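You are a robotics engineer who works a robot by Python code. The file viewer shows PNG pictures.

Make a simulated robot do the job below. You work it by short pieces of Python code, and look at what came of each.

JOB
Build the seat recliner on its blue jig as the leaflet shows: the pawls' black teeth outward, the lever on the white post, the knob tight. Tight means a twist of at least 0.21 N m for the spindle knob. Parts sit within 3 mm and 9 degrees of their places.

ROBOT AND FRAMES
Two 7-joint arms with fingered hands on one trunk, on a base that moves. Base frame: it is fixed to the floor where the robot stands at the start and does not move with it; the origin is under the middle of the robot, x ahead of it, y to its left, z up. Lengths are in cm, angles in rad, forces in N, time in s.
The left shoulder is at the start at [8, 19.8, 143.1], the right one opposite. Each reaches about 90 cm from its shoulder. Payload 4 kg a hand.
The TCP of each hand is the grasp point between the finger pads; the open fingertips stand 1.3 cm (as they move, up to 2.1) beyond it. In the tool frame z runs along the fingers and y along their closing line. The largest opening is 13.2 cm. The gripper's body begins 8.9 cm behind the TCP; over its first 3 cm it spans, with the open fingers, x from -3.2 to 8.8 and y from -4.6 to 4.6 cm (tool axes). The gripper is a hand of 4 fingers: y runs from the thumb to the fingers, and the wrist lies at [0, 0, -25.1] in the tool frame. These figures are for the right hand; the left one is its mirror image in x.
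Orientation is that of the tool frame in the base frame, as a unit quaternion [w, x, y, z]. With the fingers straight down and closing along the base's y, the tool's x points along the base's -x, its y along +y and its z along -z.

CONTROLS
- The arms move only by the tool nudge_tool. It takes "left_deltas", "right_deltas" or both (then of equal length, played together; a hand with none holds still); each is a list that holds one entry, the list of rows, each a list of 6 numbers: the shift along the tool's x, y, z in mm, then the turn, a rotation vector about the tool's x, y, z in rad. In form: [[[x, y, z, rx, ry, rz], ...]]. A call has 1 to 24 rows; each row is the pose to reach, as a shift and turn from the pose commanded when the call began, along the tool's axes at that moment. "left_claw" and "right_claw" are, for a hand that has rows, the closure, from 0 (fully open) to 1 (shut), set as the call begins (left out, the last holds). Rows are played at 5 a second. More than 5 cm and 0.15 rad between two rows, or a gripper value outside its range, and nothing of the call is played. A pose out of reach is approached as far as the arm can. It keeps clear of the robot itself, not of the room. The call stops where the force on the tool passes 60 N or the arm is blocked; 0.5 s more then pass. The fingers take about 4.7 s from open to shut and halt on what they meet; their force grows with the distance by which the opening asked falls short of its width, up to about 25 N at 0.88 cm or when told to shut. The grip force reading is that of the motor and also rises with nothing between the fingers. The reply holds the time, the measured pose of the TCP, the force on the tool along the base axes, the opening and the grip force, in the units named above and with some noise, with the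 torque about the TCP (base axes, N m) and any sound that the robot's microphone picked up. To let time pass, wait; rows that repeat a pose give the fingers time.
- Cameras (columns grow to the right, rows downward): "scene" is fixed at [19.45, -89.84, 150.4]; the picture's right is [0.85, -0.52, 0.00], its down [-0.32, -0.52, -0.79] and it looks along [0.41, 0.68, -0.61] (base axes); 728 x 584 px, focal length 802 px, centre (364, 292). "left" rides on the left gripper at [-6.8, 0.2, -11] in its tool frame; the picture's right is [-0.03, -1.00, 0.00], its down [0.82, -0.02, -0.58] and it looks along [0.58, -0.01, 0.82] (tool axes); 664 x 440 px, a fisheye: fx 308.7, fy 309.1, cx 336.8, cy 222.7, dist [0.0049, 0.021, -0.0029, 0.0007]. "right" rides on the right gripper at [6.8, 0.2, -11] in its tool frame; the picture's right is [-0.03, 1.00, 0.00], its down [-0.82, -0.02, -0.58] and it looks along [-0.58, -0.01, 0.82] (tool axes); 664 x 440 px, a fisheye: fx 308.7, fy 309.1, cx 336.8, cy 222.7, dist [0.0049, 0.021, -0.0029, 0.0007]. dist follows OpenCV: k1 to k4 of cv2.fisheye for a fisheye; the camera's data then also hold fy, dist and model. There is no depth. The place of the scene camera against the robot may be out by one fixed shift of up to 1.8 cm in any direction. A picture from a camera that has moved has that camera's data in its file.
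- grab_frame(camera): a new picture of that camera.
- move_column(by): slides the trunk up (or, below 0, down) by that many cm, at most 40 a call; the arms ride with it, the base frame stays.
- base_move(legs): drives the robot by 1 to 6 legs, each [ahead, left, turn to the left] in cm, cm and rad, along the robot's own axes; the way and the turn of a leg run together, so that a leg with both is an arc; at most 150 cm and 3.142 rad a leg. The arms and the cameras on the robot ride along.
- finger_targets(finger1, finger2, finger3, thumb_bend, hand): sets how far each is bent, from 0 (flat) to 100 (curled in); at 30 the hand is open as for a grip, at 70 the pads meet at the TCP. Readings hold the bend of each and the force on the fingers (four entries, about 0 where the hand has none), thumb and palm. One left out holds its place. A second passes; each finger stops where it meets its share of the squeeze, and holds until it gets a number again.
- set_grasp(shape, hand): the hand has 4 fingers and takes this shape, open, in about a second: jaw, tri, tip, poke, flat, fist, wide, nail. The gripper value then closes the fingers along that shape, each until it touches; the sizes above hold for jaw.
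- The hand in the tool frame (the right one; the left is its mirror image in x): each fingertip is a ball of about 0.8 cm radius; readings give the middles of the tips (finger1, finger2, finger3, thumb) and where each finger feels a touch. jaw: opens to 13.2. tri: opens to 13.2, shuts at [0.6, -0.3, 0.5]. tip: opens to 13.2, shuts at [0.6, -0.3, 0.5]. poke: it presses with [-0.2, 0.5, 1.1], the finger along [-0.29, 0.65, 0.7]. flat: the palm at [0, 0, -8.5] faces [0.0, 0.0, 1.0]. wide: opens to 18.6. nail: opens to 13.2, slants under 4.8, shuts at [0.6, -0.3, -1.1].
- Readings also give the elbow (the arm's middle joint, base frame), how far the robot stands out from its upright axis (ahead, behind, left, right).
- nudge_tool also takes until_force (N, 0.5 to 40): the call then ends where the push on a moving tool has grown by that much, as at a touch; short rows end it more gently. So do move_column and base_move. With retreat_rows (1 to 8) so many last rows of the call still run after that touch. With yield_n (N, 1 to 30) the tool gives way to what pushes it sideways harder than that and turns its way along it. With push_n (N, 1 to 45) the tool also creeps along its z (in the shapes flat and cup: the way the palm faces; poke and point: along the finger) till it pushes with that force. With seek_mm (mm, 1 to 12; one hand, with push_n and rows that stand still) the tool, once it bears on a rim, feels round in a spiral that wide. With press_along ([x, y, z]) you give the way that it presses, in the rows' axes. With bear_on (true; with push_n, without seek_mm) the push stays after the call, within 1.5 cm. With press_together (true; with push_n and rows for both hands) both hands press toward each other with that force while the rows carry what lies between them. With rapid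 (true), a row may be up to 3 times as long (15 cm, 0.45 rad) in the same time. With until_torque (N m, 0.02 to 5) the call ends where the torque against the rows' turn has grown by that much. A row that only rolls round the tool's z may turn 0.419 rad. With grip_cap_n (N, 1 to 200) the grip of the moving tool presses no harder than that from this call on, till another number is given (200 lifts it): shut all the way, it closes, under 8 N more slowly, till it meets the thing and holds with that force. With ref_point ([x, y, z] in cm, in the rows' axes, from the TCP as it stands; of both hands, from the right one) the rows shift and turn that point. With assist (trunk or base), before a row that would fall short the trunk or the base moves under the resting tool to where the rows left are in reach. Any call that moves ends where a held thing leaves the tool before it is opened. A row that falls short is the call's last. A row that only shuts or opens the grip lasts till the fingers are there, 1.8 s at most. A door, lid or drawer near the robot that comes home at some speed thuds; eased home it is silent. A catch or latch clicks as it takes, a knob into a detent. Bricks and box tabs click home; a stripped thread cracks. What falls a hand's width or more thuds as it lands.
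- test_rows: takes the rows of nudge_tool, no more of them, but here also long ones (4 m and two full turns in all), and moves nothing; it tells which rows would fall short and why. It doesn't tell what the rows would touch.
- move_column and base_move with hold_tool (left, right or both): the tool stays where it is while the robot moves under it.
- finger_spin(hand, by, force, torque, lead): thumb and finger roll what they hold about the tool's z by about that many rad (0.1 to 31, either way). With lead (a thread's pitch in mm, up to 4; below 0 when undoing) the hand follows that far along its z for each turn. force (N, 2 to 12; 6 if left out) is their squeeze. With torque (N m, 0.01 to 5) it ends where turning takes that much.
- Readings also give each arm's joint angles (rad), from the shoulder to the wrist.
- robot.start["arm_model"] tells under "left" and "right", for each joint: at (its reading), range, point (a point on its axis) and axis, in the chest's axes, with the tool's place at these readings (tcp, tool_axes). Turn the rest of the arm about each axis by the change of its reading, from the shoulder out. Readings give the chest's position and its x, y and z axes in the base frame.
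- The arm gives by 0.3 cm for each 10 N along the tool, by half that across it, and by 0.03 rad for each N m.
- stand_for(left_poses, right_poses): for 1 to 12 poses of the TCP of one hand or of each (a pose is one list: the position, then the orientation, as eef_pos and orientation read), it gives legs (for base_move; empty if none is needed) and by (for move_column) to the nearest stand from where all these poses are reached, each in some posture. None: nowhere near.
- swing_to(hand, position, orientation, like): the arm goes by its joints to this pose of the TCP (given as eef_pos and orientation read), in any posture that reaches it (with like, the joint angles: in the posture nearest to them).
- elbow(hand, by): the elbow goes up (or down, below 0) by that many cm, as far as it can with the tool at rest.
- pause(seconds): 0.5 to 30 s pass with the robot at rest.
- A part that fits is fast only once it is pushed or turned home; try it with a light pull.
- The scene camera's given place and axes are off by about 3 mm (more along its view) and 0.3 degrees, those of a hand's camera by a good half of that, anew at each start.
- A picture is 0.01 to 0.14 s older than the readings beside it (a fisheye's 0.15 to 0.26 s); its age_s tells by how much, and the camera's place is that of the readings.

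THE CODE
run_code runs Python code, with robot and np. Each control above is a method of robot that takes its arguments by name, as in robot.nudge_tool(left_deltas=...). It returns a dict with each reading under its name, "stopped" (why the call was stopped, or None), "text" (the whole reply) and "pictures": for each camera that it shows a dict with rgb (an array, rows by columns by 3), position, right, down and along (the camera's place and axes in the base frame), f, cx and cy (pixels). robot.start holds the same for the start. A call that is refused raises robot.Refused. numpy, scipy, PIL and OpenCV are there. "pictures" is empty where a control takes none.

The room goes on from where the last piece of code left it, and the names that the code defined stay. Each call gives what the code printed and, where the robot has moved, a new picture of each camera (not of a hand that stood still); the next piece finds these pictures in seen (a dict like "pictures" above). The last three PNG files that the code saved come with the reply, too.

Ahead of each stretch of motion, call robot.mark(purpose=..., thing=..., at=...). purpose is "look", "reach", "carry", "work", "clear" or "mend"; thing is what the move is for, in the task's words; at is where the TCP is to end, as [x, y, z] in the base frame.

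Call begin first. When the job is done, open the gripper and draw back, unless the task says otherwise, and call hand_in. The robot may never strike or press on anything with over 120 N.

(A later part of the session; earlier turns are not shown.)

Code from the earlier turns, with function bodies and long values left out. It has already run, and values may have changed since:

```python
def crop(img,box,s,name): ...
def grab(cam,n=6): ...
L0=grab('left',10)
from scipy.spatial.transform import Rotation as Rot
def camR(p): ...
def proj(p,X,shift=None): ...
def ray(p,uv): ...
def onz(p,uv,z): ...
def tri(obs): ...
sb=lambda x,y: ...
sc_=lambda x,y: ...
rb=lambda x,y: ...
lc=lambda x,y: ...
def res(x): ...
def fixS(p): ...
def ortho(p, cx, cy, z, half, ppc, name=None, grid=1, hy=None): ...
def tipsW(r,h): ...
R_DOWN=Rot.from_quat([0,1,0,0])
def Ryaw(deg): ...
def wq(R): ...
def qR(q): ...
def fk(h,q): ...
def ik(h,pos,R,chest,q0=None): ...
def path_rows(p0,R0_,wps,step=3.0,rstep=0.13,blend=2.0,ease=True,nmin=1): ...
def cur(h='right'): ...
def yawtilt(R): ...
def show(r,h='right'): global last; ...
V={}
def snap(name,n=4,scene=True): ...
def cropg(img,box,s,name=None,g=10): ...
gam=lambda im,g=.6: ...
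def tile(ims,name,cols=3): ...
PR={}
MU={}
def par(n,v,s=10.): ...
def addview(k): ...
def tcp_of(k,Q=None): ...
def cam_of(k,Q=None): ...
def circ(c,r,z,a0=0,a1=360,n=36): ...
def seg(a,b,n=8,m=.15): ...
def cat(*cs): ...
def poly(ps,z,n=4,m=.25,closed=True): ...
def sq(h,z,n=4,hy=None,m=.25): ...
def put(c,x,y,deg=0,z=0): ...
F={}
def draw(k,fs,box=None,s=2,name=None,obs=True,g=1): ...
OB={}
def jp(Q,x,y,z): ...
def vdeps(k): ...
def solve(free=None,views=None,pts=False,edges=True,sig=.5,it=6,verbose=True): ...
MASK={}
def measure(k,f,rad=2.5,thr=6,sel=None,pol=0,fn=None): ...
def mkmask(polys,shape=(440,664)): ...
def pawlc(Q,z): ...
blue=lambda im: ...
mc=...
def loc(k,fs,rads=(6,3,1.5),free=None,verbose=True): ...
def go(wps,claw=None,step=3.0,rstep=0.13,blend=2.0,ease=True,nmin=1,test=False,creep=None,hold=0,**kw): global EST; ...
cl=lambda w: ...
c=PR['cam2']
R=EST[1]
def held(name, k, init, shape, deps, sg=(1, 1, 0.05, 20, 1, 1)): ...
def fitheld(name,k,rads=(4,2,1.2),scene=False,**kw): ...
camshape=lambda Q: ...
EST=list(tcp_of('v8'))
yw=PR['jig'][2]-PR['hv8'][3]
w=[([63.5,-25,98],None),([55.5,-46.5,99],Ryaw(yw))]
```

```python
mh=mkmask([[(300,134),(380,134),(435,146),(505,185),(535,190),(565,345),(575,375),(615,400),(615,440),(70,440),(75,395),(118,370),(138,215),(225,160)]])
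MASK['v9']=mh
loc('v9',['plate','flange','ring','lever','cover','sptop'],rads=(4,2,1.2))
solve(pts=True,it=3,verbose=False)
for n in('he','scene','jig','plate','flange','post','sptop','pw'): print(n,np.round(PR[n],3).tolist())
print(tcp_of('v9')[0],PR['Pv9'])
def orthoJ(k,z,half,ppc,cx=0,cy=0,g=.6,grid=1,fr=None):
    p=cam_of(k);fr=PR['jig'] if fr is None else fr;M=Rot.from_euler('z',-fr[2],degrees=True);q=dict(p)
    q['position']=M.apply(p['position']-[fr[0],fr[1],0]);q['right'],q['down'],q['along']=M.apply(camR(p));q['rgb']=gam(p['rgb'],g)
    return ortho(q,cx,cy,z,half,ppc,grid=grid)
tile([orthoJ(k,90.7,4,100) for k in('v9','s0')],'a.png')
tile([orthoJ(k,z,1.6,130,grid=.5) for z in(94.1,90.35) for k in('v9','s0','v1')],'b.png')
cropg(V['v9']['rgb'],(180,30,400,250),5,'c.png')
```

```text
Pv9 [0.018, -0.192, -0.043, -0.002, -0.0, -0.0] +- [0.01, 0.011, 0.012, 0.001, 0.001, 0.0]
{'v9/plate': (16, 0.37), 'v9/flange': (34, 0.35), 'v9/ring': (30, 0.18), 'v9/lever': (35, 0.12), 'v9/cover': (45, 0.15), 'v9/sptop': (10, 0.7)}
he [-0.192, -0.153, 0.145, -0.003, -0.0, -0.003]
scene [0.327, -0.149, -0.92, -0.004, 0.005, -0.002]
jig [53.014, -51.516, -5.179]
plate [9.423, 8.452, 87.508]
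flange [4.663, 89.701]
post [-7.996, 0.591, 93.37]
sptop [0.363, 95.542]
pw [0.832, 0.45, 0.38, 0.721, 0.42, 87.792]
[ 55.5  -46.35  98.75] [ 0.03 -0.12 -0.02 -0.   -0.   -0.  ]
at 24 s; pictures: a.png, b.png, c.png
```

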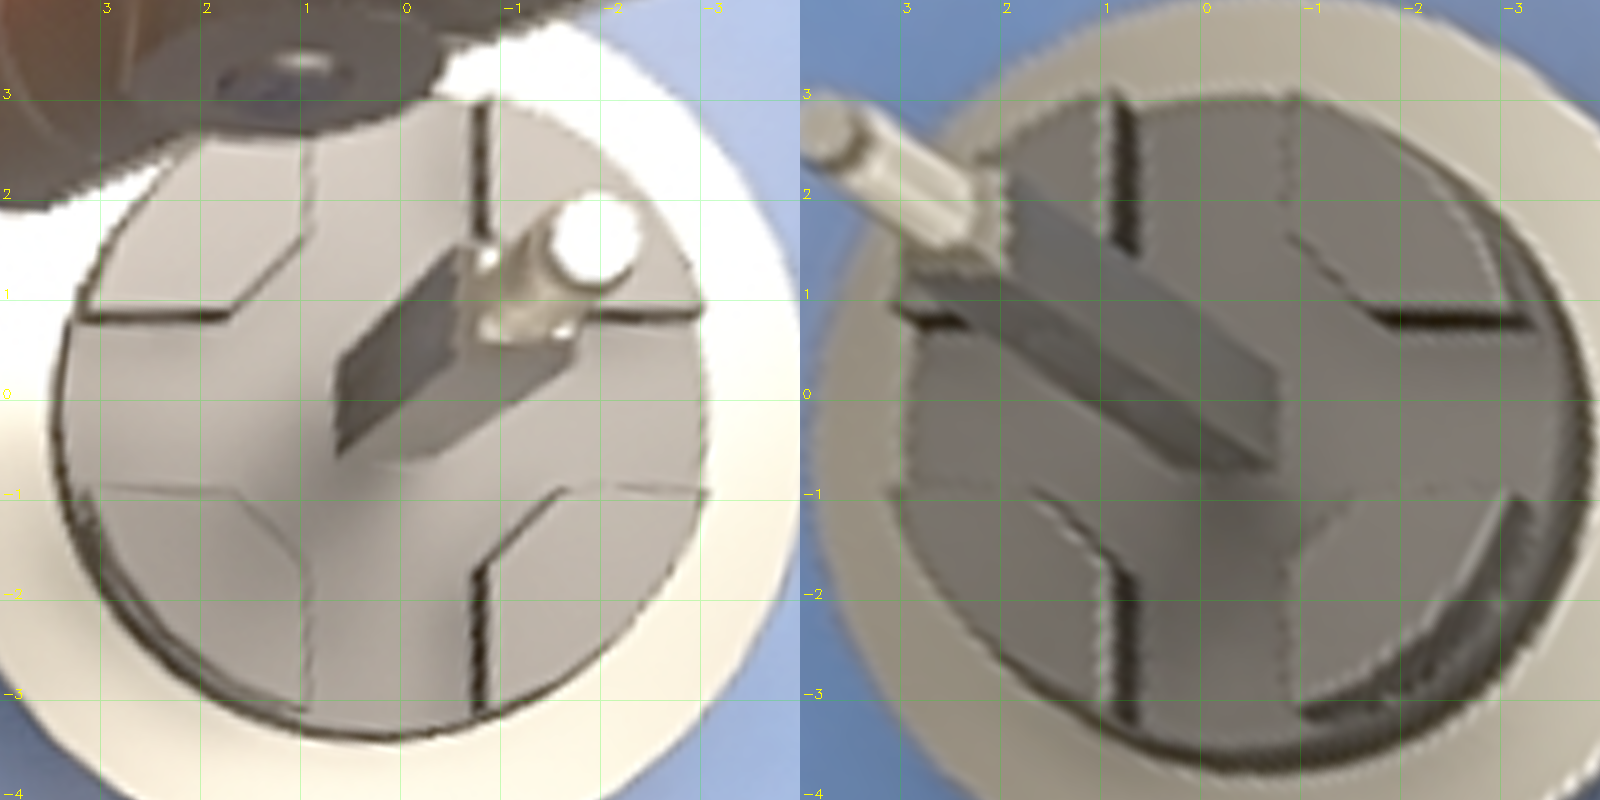

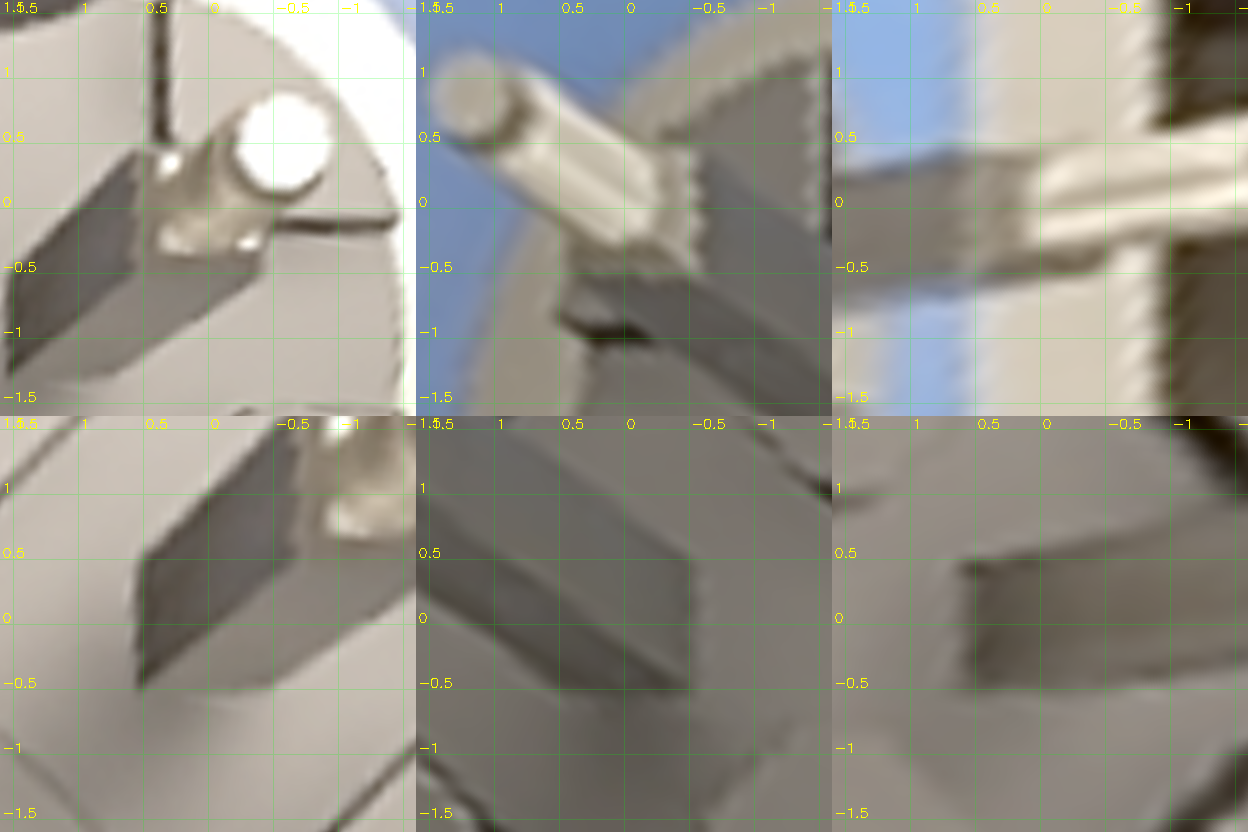

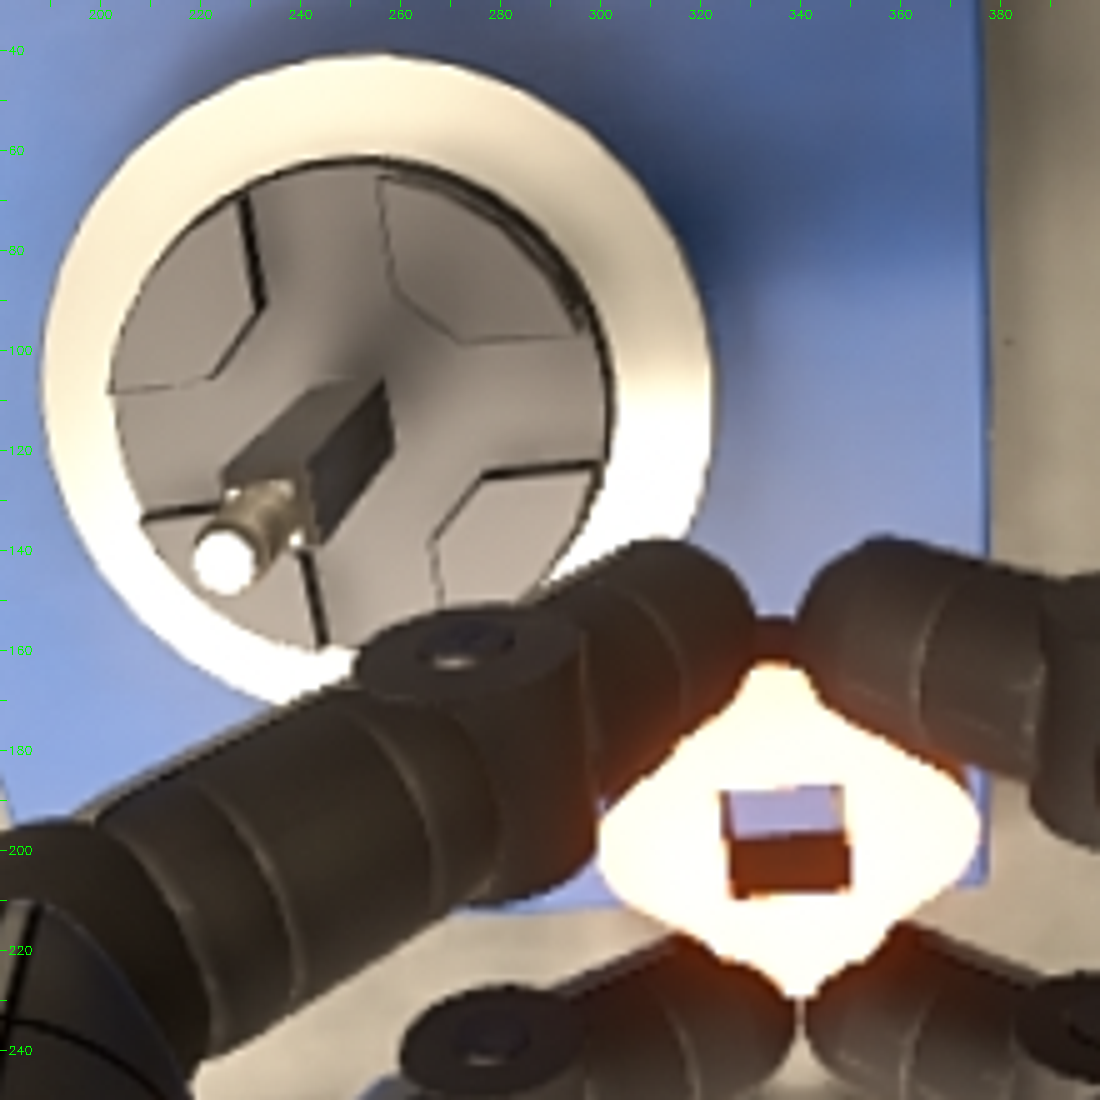

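```python
bmr=lambda im:im[...,2]-im[...,0]
par('sqr',[.49,90.3,93.95],[.1,.001,.001])
F['sqr']=(['jig','sqr'],lambda Q:put(cat(*[seg((a*Q['sqr'][0],b*Q['sqr'][0],Q['sqr'][1]),(a*Q['sqr'][0],b*Q['sqr'][0],Q['sqr'][2]),8) for a,b in((1,1),(-1,1),(-1,-1),(1,-1))]),*Q['jig']))
FN={'plate':dict(fn=bmr),'bolts':dict(fn=bmr,thr=10)}
def loc(k,fs,rads=(6,3,1.5),free=None,verbose=True):
    for rad in rads:
        for f in fs: measure(k,f,rad,**FN.get(f,{}))
        solve(free=free or ['P'+k],views=[k],it=3,sig=max(.5,rad/3),verbose=verbose and rad==rads[-1])
par('bolt2',[.55,87.65]);F['bolts']=(['jig','bolt','bolt2'],lambda Q:put(cat(*[circ((a*Q['bolt'][0],b*Q['bolt'][1]),*Q['bolt2'],n=12) for a in(1,-1) for b in(1,-1)]),*Q['jig']))
for it in range(2):
    measure('v9','sqr',1.5,sel=lambda X,uv,i:i<24,thr=3);measure('s0','sqr',1.2,sel=lambda X,uv,i:i>=8,thr=3)
    measure('v9','plate',2.5,fn=bmr);measure('v9','flange',1.5);measure('v9','sptop',2);measure('v9','bolts',1.5,**FN['bolts']);measure('s0','bolts',1.5,**FN['bolts'])
    solve(pts=True,it=3,verbose=False)
solve(free=['Pv9'],views=['v9'],it=1)
for n in('he','scene','jig','plate','flange','post','sptop','sqr','bolt2'): print(n,np.round(PR[n],3).tolist())
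hz=PR['cam'][4]-tcp_of('v7')[0][2];print(hz)
held('hv9','v9',[-.06,0.02,PR['hv8'][2],2.5,0,0],camshape,['cam'],sg=(1,1,.01,20,.3,.3))
for k in('v7','v8'):
    MU['h'+k][2]=hz;fitheld('h'+k,k)
MU['hv9'][2]=PR['hv8'][2];fitheld('hv9','v9');del OB['v9','hv9']
def tcp_for(name,x,y,ztop,yaw):
    h=PR[name];R=Ryaw(yaw-h[3]);return np.array([x,y,ztop])-(R*R_DOWN.inv()).apply(h[:3]),R
EST=list(tcp_of('v9'));J=PR['jig']
t,R=tcp_for('hv8',J[0],J[1],PR['sptop'][1]+1.1+.6,J[2]);print(EST[0],t)
r=go([(t+[0,0,.8],R),(t,R)],step=1.5,blend=1)
p=snap('v10');addview('v10');MASK['v10']=mh
loc('v10',['plate','flange','ring','bolts','post'],rads=(4,2,1.2))
held('hv10','v10',PR['hv8'],camshape,['cam'],sg=(1,1,.01,20,.3,.3));fitheld('hv10','v10')
def where(name,k):
    t,R=tcp_of(k);U=R*R_DOWN.inv();h=PR[name];X=t+U.apply(h[:3]);e=(U*Rot.from_euler('ZYX',h[3:6],degrees=True)).as_euler('ZYX',degrees=True)
    d=Rot.from_euler('z',-PR['jig'][2],degrees=True).apply(X-[*PR['jig'][:2],0]);print('in jig frame',np.round(d,3).tolist(),'yaw',round(e[0]-PR['jig'][2],2),'tilt',e[1:]);return X,e
where('hv10','v10')
draw('v10',['plate','flange','bolts','post','hv10'],(160,0,520,260),3.5,'a.png');draw('v10_s',['sptop','hv10'],(390,350,520,480),7,'b.png',g=.7)
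```

```text
Pv9 [0.022, -0.135, -0.015, -0.001, -0.0, -0.0] +- [0.008, 0.009, 0.011, 0.001, 0.001, 0.0]
{'v9/plate': (16, 0.18), 'v9/flange': (34, 0.25), 'v9/ring': (30, 0.07), 'v9/lever': (35, 0.14), 'v9/cover': (45, 0.11), 'v9/sptop': (12, 0.21), 'v9/sqr': (24, 0.07), 'v9/bolts': (12, 0.2)}
he [-0.186, -0.155, 0.145, -0.002, -0.001, -0.003]
scene [0.281, -0.078, -0.841, -0.006, 0.005, -0.003]
jig [53.022, -51.514, -5.185]
plate [9.427, 8.462, 87.537]
flange [4.662, 89.728]
post [-8.002, 0.591, 93.396]
sptop [0.331, 95.608]
sqr [0.502, 90.3, 93.95]
bolt2 [0.612, 87.788]
-0.4503495526415833
hv7 [-0.013, 0.046, -0.426, 2.733, -0.026, 0.001]
hv8 [-0.018, 0.051, -0.414, 2.483, -0.067, 0.003]
hv9 [0.001, 0.031, -0.415, 4.073, 0.003, 0.032]
[ 55.49 -46.37  98.75] [ 53.03 -51.57  97.72]
stopped: None | t 26.2
 pos [53.01, -51.76, 97.69] ypr [-7.68 -0.12 -0.11] F [-0.9, 0.0, -0.4] M [0.03, -0.02, 0.02]
 w 0.75 gf 6.0 bend [70.0, 70.0, 71.0, 68.0] ff [3.4, 3.2, 3.3, 0.1, 4.3, 0.0] 
 tips [[1.8, 0.83, 0.37], [-1.76, 0.86, 0.44], [-1.76, -0.8, 0.37], [1.75, -1.0, 0.37]] 
 q [0.618, 0.485, 0.705, 0.709, 2.211, 2.429, 0.157] elbow [28.32, -34.08, 116.65] chest [0.37, -0.07, 134.27]
  > right_touch: [[1.42, 0.43, 0.37], [-1.38, 0.44, 0.45], [-1.41, -0.32, 0.25], [1.39, -0.65, 0.48]]
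  > right joints allow a turn about the tool's z of: [2.967, -3.316]
 rows 7 aim [ 53.03 -51.57  97.72] meas-aim [-0.02 -0.19 -0.03]
Pv10 [0.064, 0.035, 0.032, 0.0, -0.0, -0.0] +- [0.011, 0.009, 0.015, 0.001, 0.001, 0.001]
{'v10/plate': (16, 0.08), 'v10/flange': (25, 0.27), 'v10/ring': (26, 0.1), 'v10/bolts': (24, 0.15), 'v10/post': (7, 0.25)}
hv10 [0.01, 0.074, -0.415, 5.337, -0.065, 0.024]
in jig frame [0.101, -0.061, 97.301] yaw 2.81 tilt [-0.2 -0.1]
at 26 s; pictures: scene, right, a.png, b.png
```

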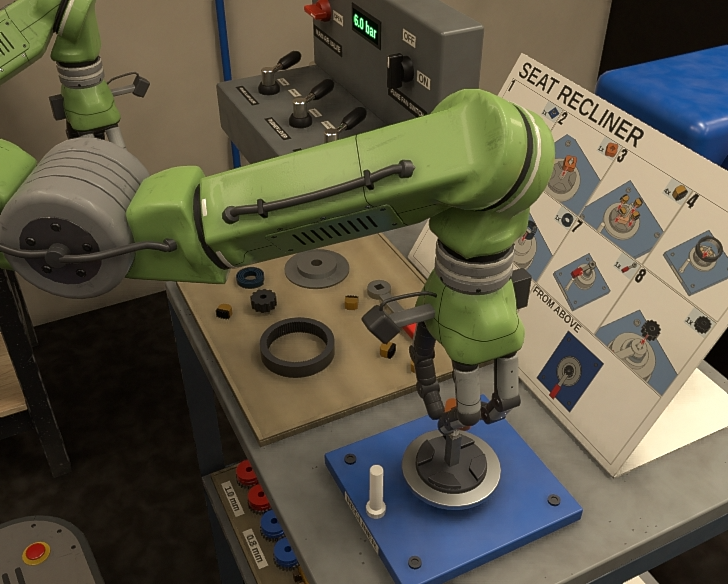

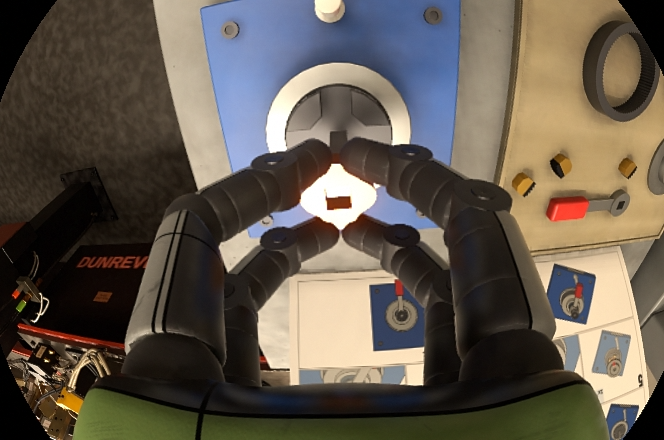

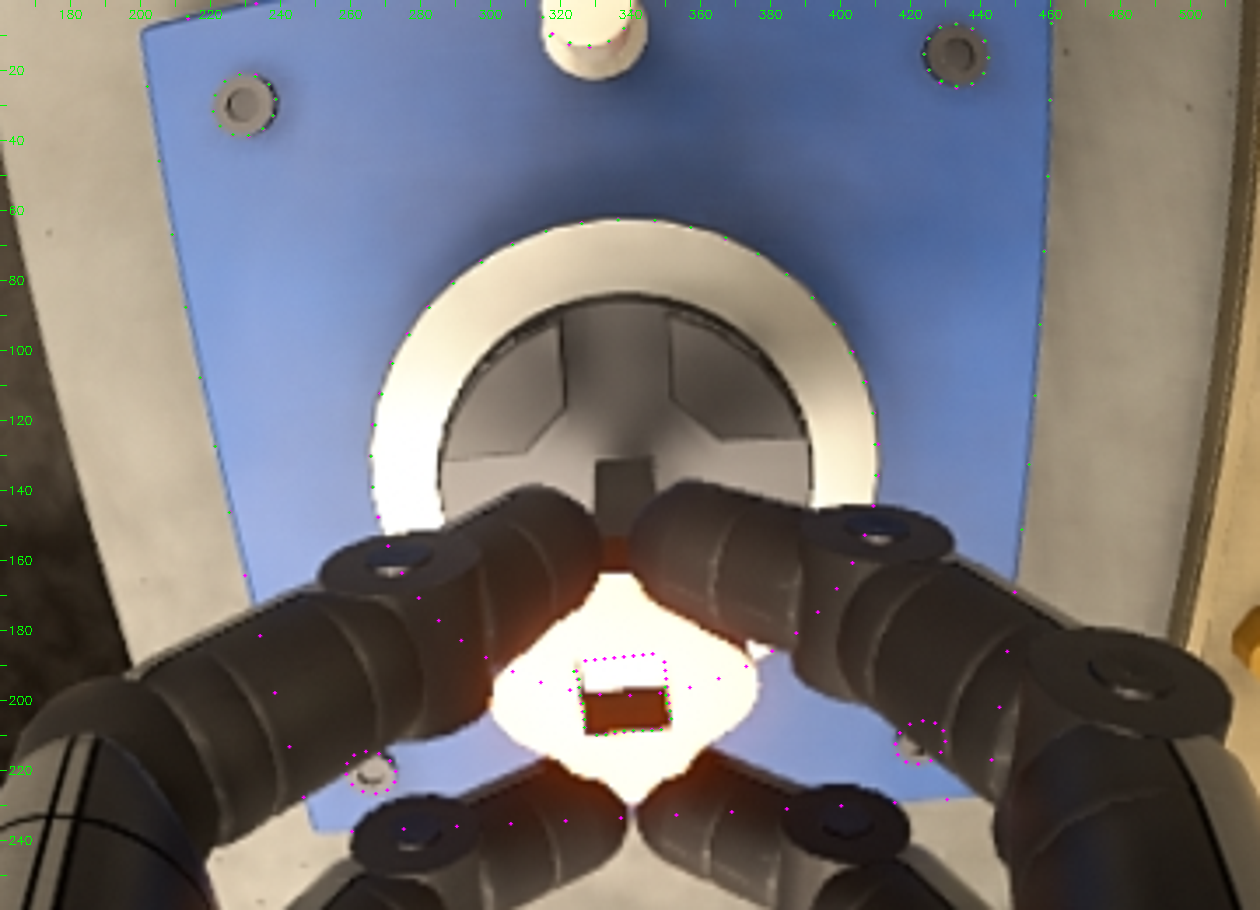

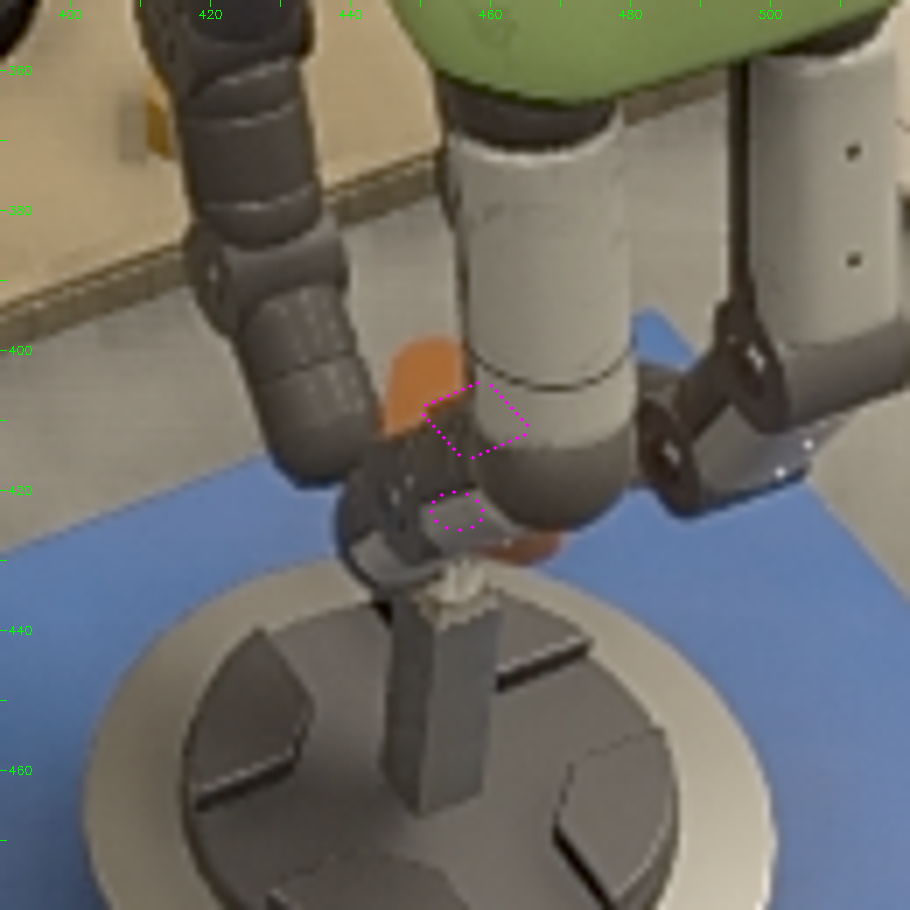

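```python
par('camo',[1.43,.21,0.])
def camout(Q,z=0,n=72):
    def f(a):
        r=Q['camo'][0]+Q['camo'][1]*np.cos(4*a)+Q['camo'][2]*np.cos(8*a);return np.stack([r*np.cos(a),r*np.sin(a),0*a+z],1)
    a=np.linspace(0,2*np.pi,n,endpoint=False);X=f(a);T=f(a+1e-4)-X;return X,T/np.linalg.norm(T,axis=1)[:,None]
camshape=lambda Q:cat(camout(Q),sq(Q['cam'][3],0,8,m=.12))
for k in('v5','v6'):
    held('h'+k,k,[0,0.05,PR['cam'][4]-tcp_of(k)[0][2],0,0,0],camshape,['cam','camo'],sg=(1,1,.01,20,.1,.1));fitheld('h'+k,k)
solve(free=['camo','hv5','hv6'],views=['v5','v6'],verbose=False);print(PR['camo'])
side=lambda X,uv,i:i>=72 or abs(i-18)<=6 or abs(i-54)<=6 or abs(i-36)<=1
for k in('v7','v8','v9','v10'):
    held('h'+k,k,[0,0.05,-.43,3,0,0],camshape,['cam','camo'],sg=(1,1,.01,20,.1,.1));fitheld('h'+k,k,sel=side,rads=(2,1.5,1.2))
where('hv10','v10')
tile([draw(k,['h'+k],(285,145,395,245),6) for k in('v7','v8','v9','v10')],'a.png',2)
for key in list(OB):
    if key[1].startswith('hv'): del OB[key]
```

```text
hv5 [0.076, 0.104, -0.86, -0.594, 0.008, -0.004]
hv6 [0.041, 0.041, -0.495, 4.317, -0.009, 0.0]
[ 1.43  0.19 -0.  ]
hv7 [-0.014, 0.045, -0.431, 3.466, -0.002, -0.005]
hv8 [-0.012, 0.05, -0.429, 3.009, -0.001, -0.002]
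hv9 [0.005, 0.034, -0.423, 3.865, -0.026, 0.001]
hv10 [0.017, 0.074, -0.424, 4.832, -0.017, -0.002]
in jig frame [0.107, -0.061, 97.291] yaw 2.31 tilt [-0.15 -0.12]
at 26 s; pictures: a.png
```

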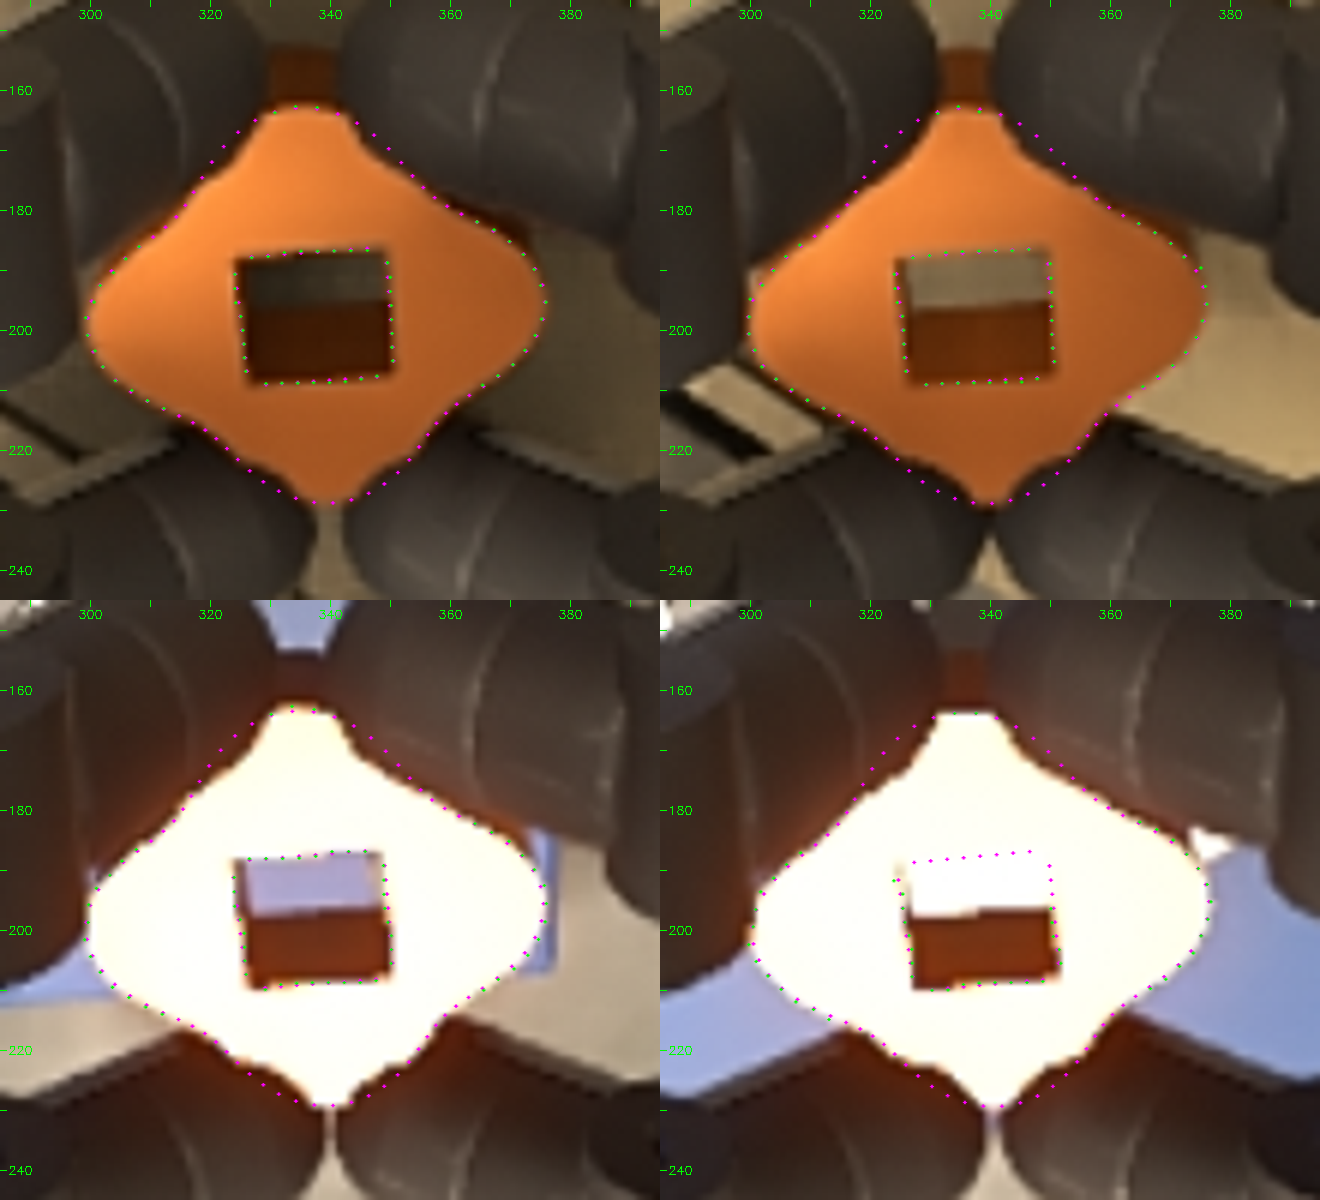

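```python
EST=list(tcp_of('v10'));J=PR['jig']
t,R=tcp_for('hv10',J[0],J[1],95.25,J[2])
robot.mark(purpose='carry',thing='cam',at=[float(t[0]),float(t[1]),92.0])
r=go([(t+[0,0,1.7],R),(t,R)],step=.3,blend=.1,until_force=3)
def look(k,prev,shape,deps,fs=('plate','flange','ring','bolts','post'),mask=None,sg=(1,1,.01,20,.1,.1),**kw):
    snap(k);addview(k);MASK[k]=mh if mask is None else mask
    loc(k,fs,rads=(4,2,1.2));print('tcp',np.round(tcp_of(k)[0],3),yawtilt(tcp_of(k)[1]),'tcp-aim',tcp_of(k)[0]-EST[0])
    EST[:]=tcp_of(k)
    if prev is not None:
        held('h'+k,k,PR[prev] if isinstance(prev,str) else prev,shape,deps,sg=sg);fitheld('h'+k,k,**kw);where('h'+k,k)
        draw(k,list(fs)+['h'+k],(220,60,460,260),5,'a.png',g=.7);OB.pop((k,'h'+k));OB.pop((k+'_s','h'+k),None)
    else: draw(k,list(fs),(220,60,460,260),5,'a.png',g=.7)
look('v11','hv10',camshape,['cam','camo'],sel=side)
```

```text
stopped: None | t 28.3
 pos [52.97, -51.58, 95.71] ypr [-9.98  0.    0.  ] F [0.1, -0.2, -0.9] M [0.0, 0.03, 0.01]
 w 0.74 gf 5.7 bend [70.0, 70.0, 70.0, 68.0] ff [3.3, 3.2, 3.2, 0.1, 4.3, 0.0] 
 tips [[1.8, 0.83, 0.37], [-1.72, 0.77, 0.4], [-1.86, -0.74, 0.41], [1.75, -1.0, 0.37]] 
 q [0.616, 0.489, 0.644, 0.735, 2.25, 2.377, 0.236] elbow [28.24, -34.18, 115.81] chest [0.35, -0.07, 134.27]
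  > right_touch: [[1.33, 0.31, 0.44], [-1.38, 0.36, 0.45], [-1.4, -0.45, 0.38], [1.39, -0.63, 0.38]]
  > right joints allow a turn about the tool's z of: [2.967, -3.491]
 rows 9 aim [ 52.99 -51.58  95.67] meas-aim [-0.02  0.    0.04]
Pv11 [0.044, -0.066, 0.094, 0.0, 0.0, 0.001] +- [0.009, 0.009, 0.014, 0.001, 0.001, 0.001]
{'v11/plate': (16, 0.05), 'v11/flange': (23, 0.31), 'v11/ring': (20, 0.08), 'v11/bolts': (23, 0.17), 'v11/post': (6, 0.47)}
tcp [ 53.04 -51.62  95.83] [-9.97  0.04  0.01] tcp-aim [ 0.04 -0.04  0.15]
hv11 [0.015, 0.065, -0.424, 3.425, -0.022, -0.003]
in jig frame [0.043, -0.04, 95.404] yaw -1.36 tilt [0.01 0.01]
at 28 s; pictures: scene, right, a.png
```

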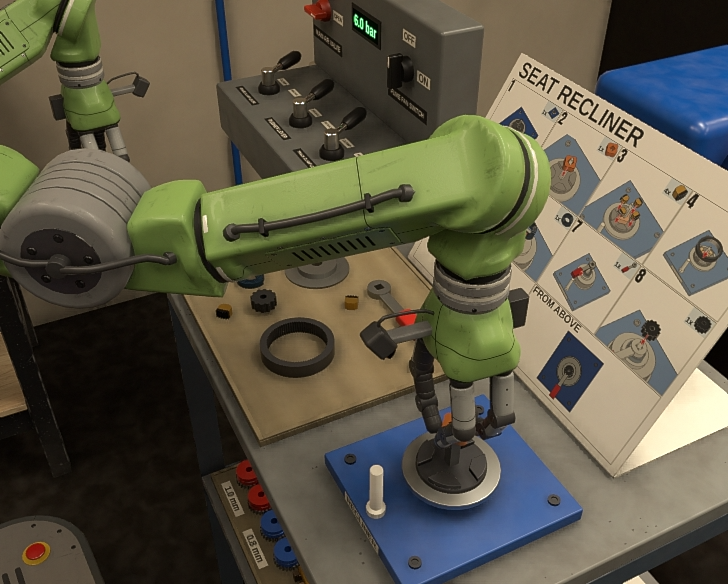

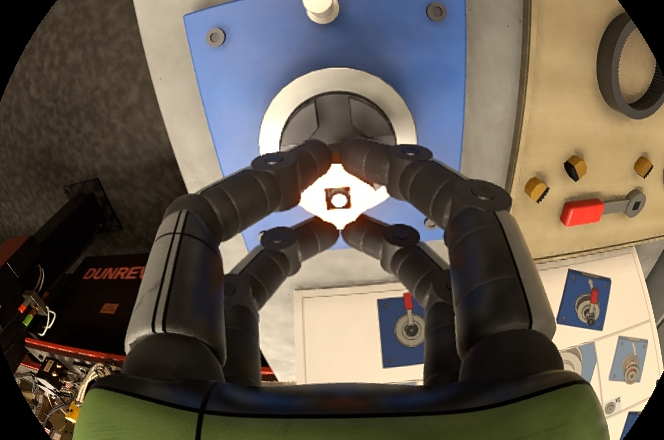

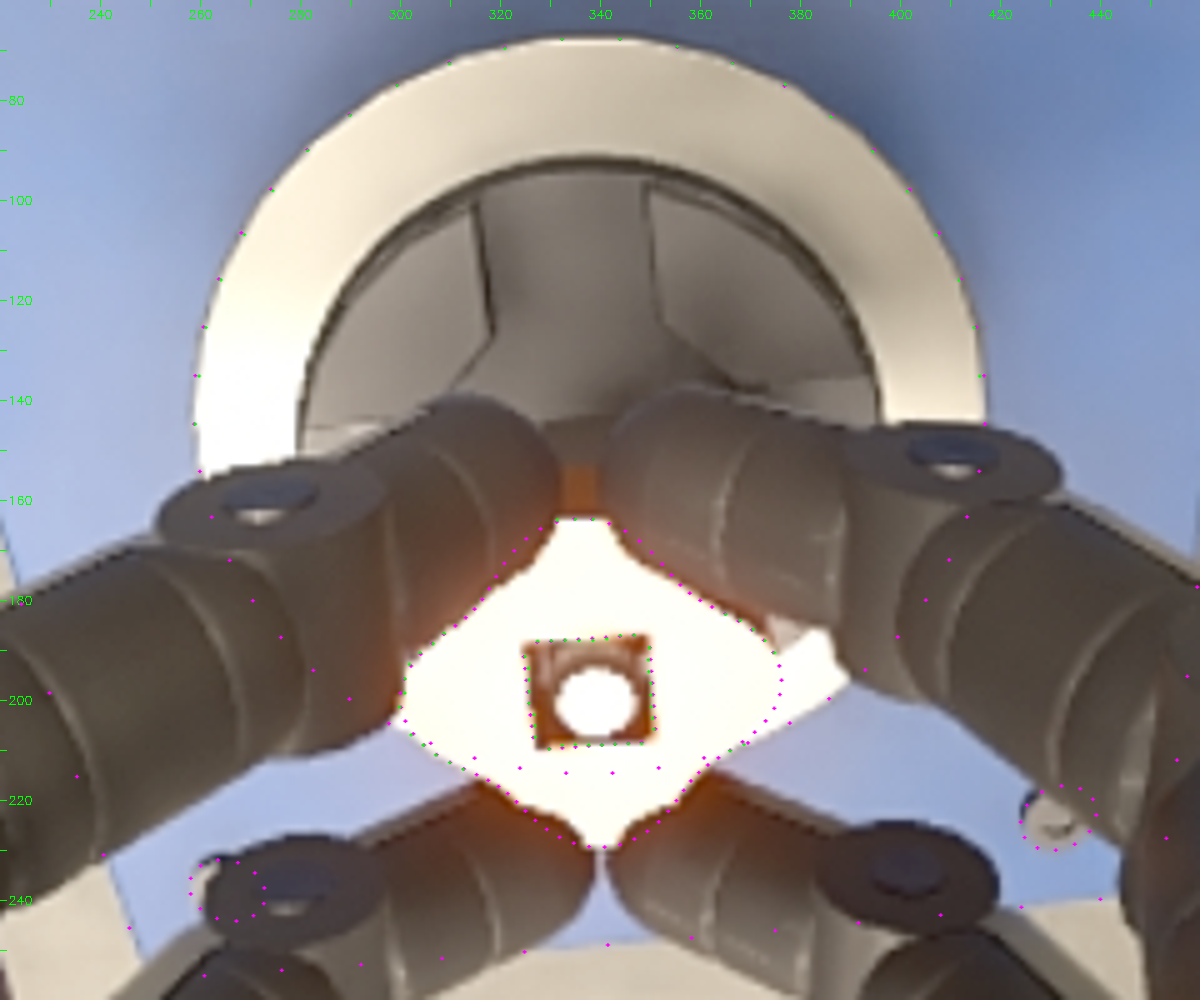

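```python
t=EST[0]+[-.025,.05,0];R=Ryaw(-9.6)
r=go([(t+[0,0,-.1],R),(t+[0,0,-.9],R)],step=.1,blend=.05,ease=False,until_force=4)
if not r['stopped']:
    r=go([([t[0],t[1],92.45],R)],step=.4,creep=(.7,.1),until_force=4)
look('v12','hv11',camshape,['cam','camo'],sel=side)
```

```text
stopped: None | t 30.6
 pos [52.9, -51.63, 94.91] ypr [-9.98 -0.11  0.01] F [0.5, -0.5, -0.4] M [-0.02, 0.0, 0.0]
 w 0.84 gf 5.0 bend [70.0, 70.0, 71.0, 67.0] ff [3.3, 3.7, 3.6, 0.1, 3.7, 0.0] 
 tips [[1.83, 0.93, 0.39], [-1.72, 0.77, 0.4], [-1.85, -0.79, 0.29], [1.75, -1.0, 0.37]] 
 q [0.618, 0.482, 0.627, 0.747, 2.267, 2.351, 0.251] elbow [28.06, -33.87, 114.95] chest [0.38, -0.06, 134.27]
  > right_touch: [[1.45, 0.44, 0.34], [-1.43, 0.45, 0.37], [-1.38, -0.43, 0.19], [1.44, -0.42, 0.33]]
  > right joints allow a turn about the tool's z of: [2.793, -3.491]
 rows 10 aim [ 53.01 -51.57  94.93] meas-aim [-0.11 -0.06 -0.02]
stopped: stopped in row 13 (right hand): the force on the tool changed by as much as was asked; the commanded pose now lies on the row's line, as far along as the tool got | t 33.8
 pos [52.86, -51.56, 92.19] ypr [-9.98  0.    0.  ] F [-1.0, 0.5, 1.3] M [0.03, 0.03, -0.01]
 w 0.91 gf 7.3 bend [70.0, 70.0, 71.0, 67.0] ff [5.3, 4.4, 4.3, 0.0, 6.2, 0.0] 
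 tips [[1.87, 0.77, 0.42], [-1.72, 0.77, 0.4], [-1.75, -0.74, 0.35], [1.79, -0.89, 0.27]] 
 q [0.618, 0.501, 0.539, 0.756, 2.332, 2.253, 0.318] elbow [28.03, -34.04, 114.17] chest [0.3, -0.03, 134.27]
  > right_touch: [[1.37, 0.49, 0.4], [-1.44, 0.45, 0.36], [-1.39, -0.27, 0.35], [1.53, -0.6, 0.32]]
  > right joints allow a turn about the tool's z of: [2.793, -3.491]
  > stopped in row 13 (right hand): the force on the tool changed by as much as was asked; the commanded pose now lies on the row's line, as far along as the tool got
 rows 16 aim [ 53.01 -51.57  91.75] meas-aim [-0.15  0.01  0.44]
Pv12 [0.083, -0.039, -0.007, 0.001, -0.0, 0.0] +- [0.006, 0.009, 0.013, 0.001, 0.001, 0.001]
{'v12/plate': (13, 0.14), 'v12/flange': (19, 0.24), 'v12/ring': (7, 0.12), 'v12/bolts': (20, 0.25), 'v12/post': (3, 0.63)}
tcp [ 53.01 -51.62  92.22] [-9.99  0.04  0.07] tcp-aim [ 0.15 -0.06  0.03]
hv12 [0.012, 0.087, -0.416, 4.045, -0.04, -0.006]
in jig frame [0.021, -0.022, 91.8] yaw -0.76 tilt [-0.01  0.07]
at 34 s; pictures: scene, right, a.png
```

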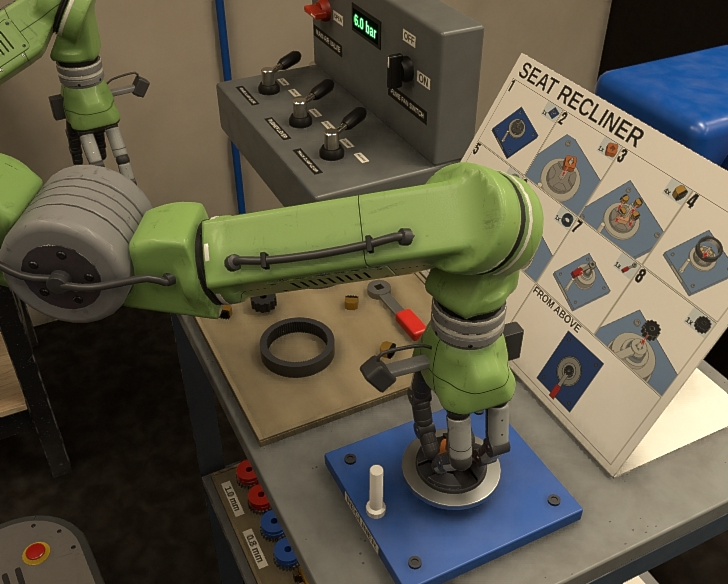

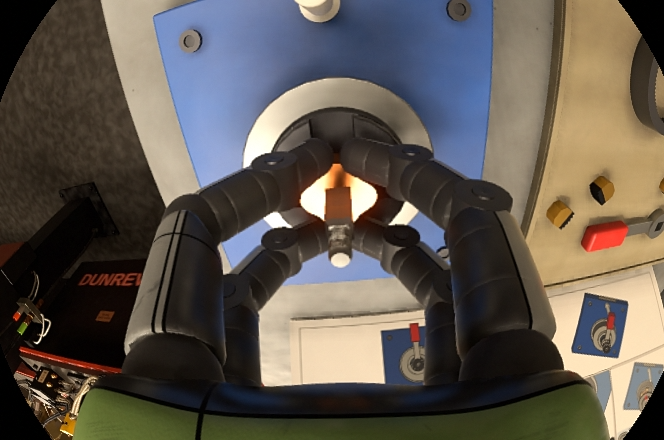

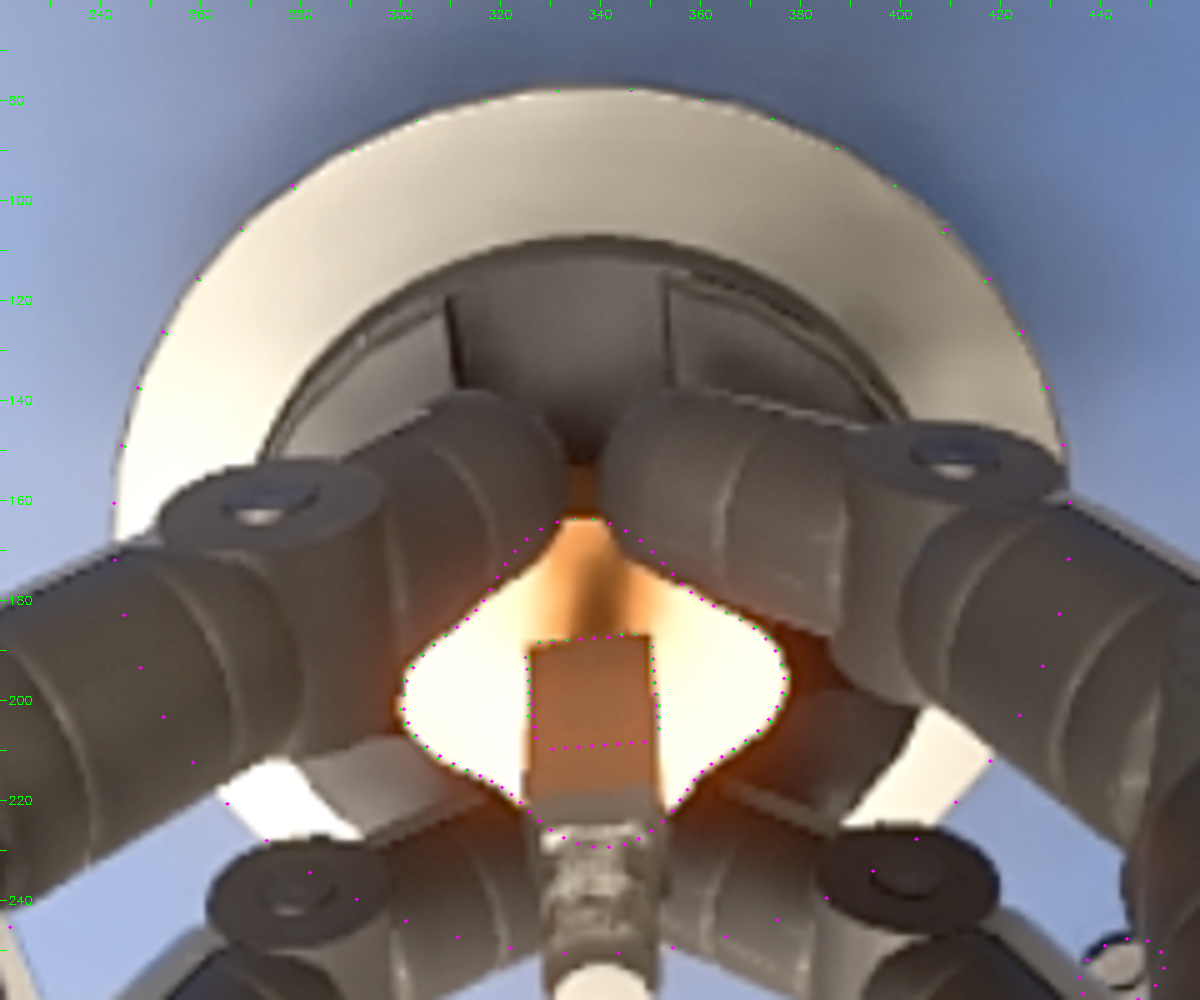

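```python
robot.mark(purpose='clear',thing='cam',at=[53.0,-51.6,92.4])
t,R=EST
r=go([(t+[0,0,.15],R)],claw=cl(2.3),ease=False,nmin=3)
look('v13',[0,0.08,-1.0,4,0,0],camshape,['cam','camo'],sg=(.02,.02,1,20,.1,.1),sel=side,rads=(5,2,1.2))
# pawl A and the ring's bore
par('ringi',[3.5]);F['ringi']=(['ring','ringi'],lambda Q:circ(Q['ring'],Q['ringi'][0],Q['ring'][3],n=90))
tile([orthoJ('v3',PR['ring'][3],4.6,70,fr=[*PR['ring'][:2],0]),orthoJ('v3',PR['pw'][5],1.6,200,fr=PR['pB'],g=1,grid=.5),ortho(cam_of('s0'),45.1,-16.1,PR['pw'][5],1.6,200,grid=.5),ortho(L0,45.1,-16.1,PR['pw'][5],1.6,200,grid=.5)],'b.png',2)
```

```text
stopped: None | t 35.7
 pos [53.04, -51.56, 92.41] ypr [-9.98  0.    0.  ] F [-0.6, 1.1, 0.3] M [-0.01, 0.0, 0.01]
 w 2.14 gf 0.1 bend [64.0, 64.0, 64.0, 63.0] ff [0.0, 0.0, 0.1, 0.1, 0.5, 0.0] 
 tips [[1.75, 1.77, 0.52], [-1.79, 1.73, 0.55], [-1.86, -1.76, 0.5], [1.88, -1.73, 0.41]] 
 q [0.618, 0.496, 0.55, 0.759, 2.327, 2.262, 0.312] elbow [27.84, -33.77, 114.55] chest [0.35, -0.07, 134.27]
  > right_touch: [-, -, -, [1.45, -1.98, 1.44]]
  > right joints allow a turn about the tool's z of: [2.793, -3.491]
 rows 3 aim [ 53.01 -51.62  92.37] meas-aim [0.03 0.06 0.04]
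Pv13 [0.028, 0.005, 0.007, 0.001, -0.0, 0.001] +- [0.006, 0.009, 0.013, 0.001, 0.001, 0.001]
{'v13/plate': (13, 0.12), 'v13/flange': (19, 0.21), 'v13/ring': (6, 0.24), 'v13/bolts': (20, 0.28), 'v13/post': (3, 0.74)}
tcp [ 53.04 -51.57  92.37] [-10.02  -0.04   0.04] tcp-aim [0.02 0.05 0.01]
hv13 [-0.042, 0.046, -0.925, 4.328, -0.022, -0.002]
in jig frame [-0.015, -0.008, 91.448] yaw -0.51 tilt [-0.06  0.04]
at 36 s; pictures: scene, right, a.png, b.png
```

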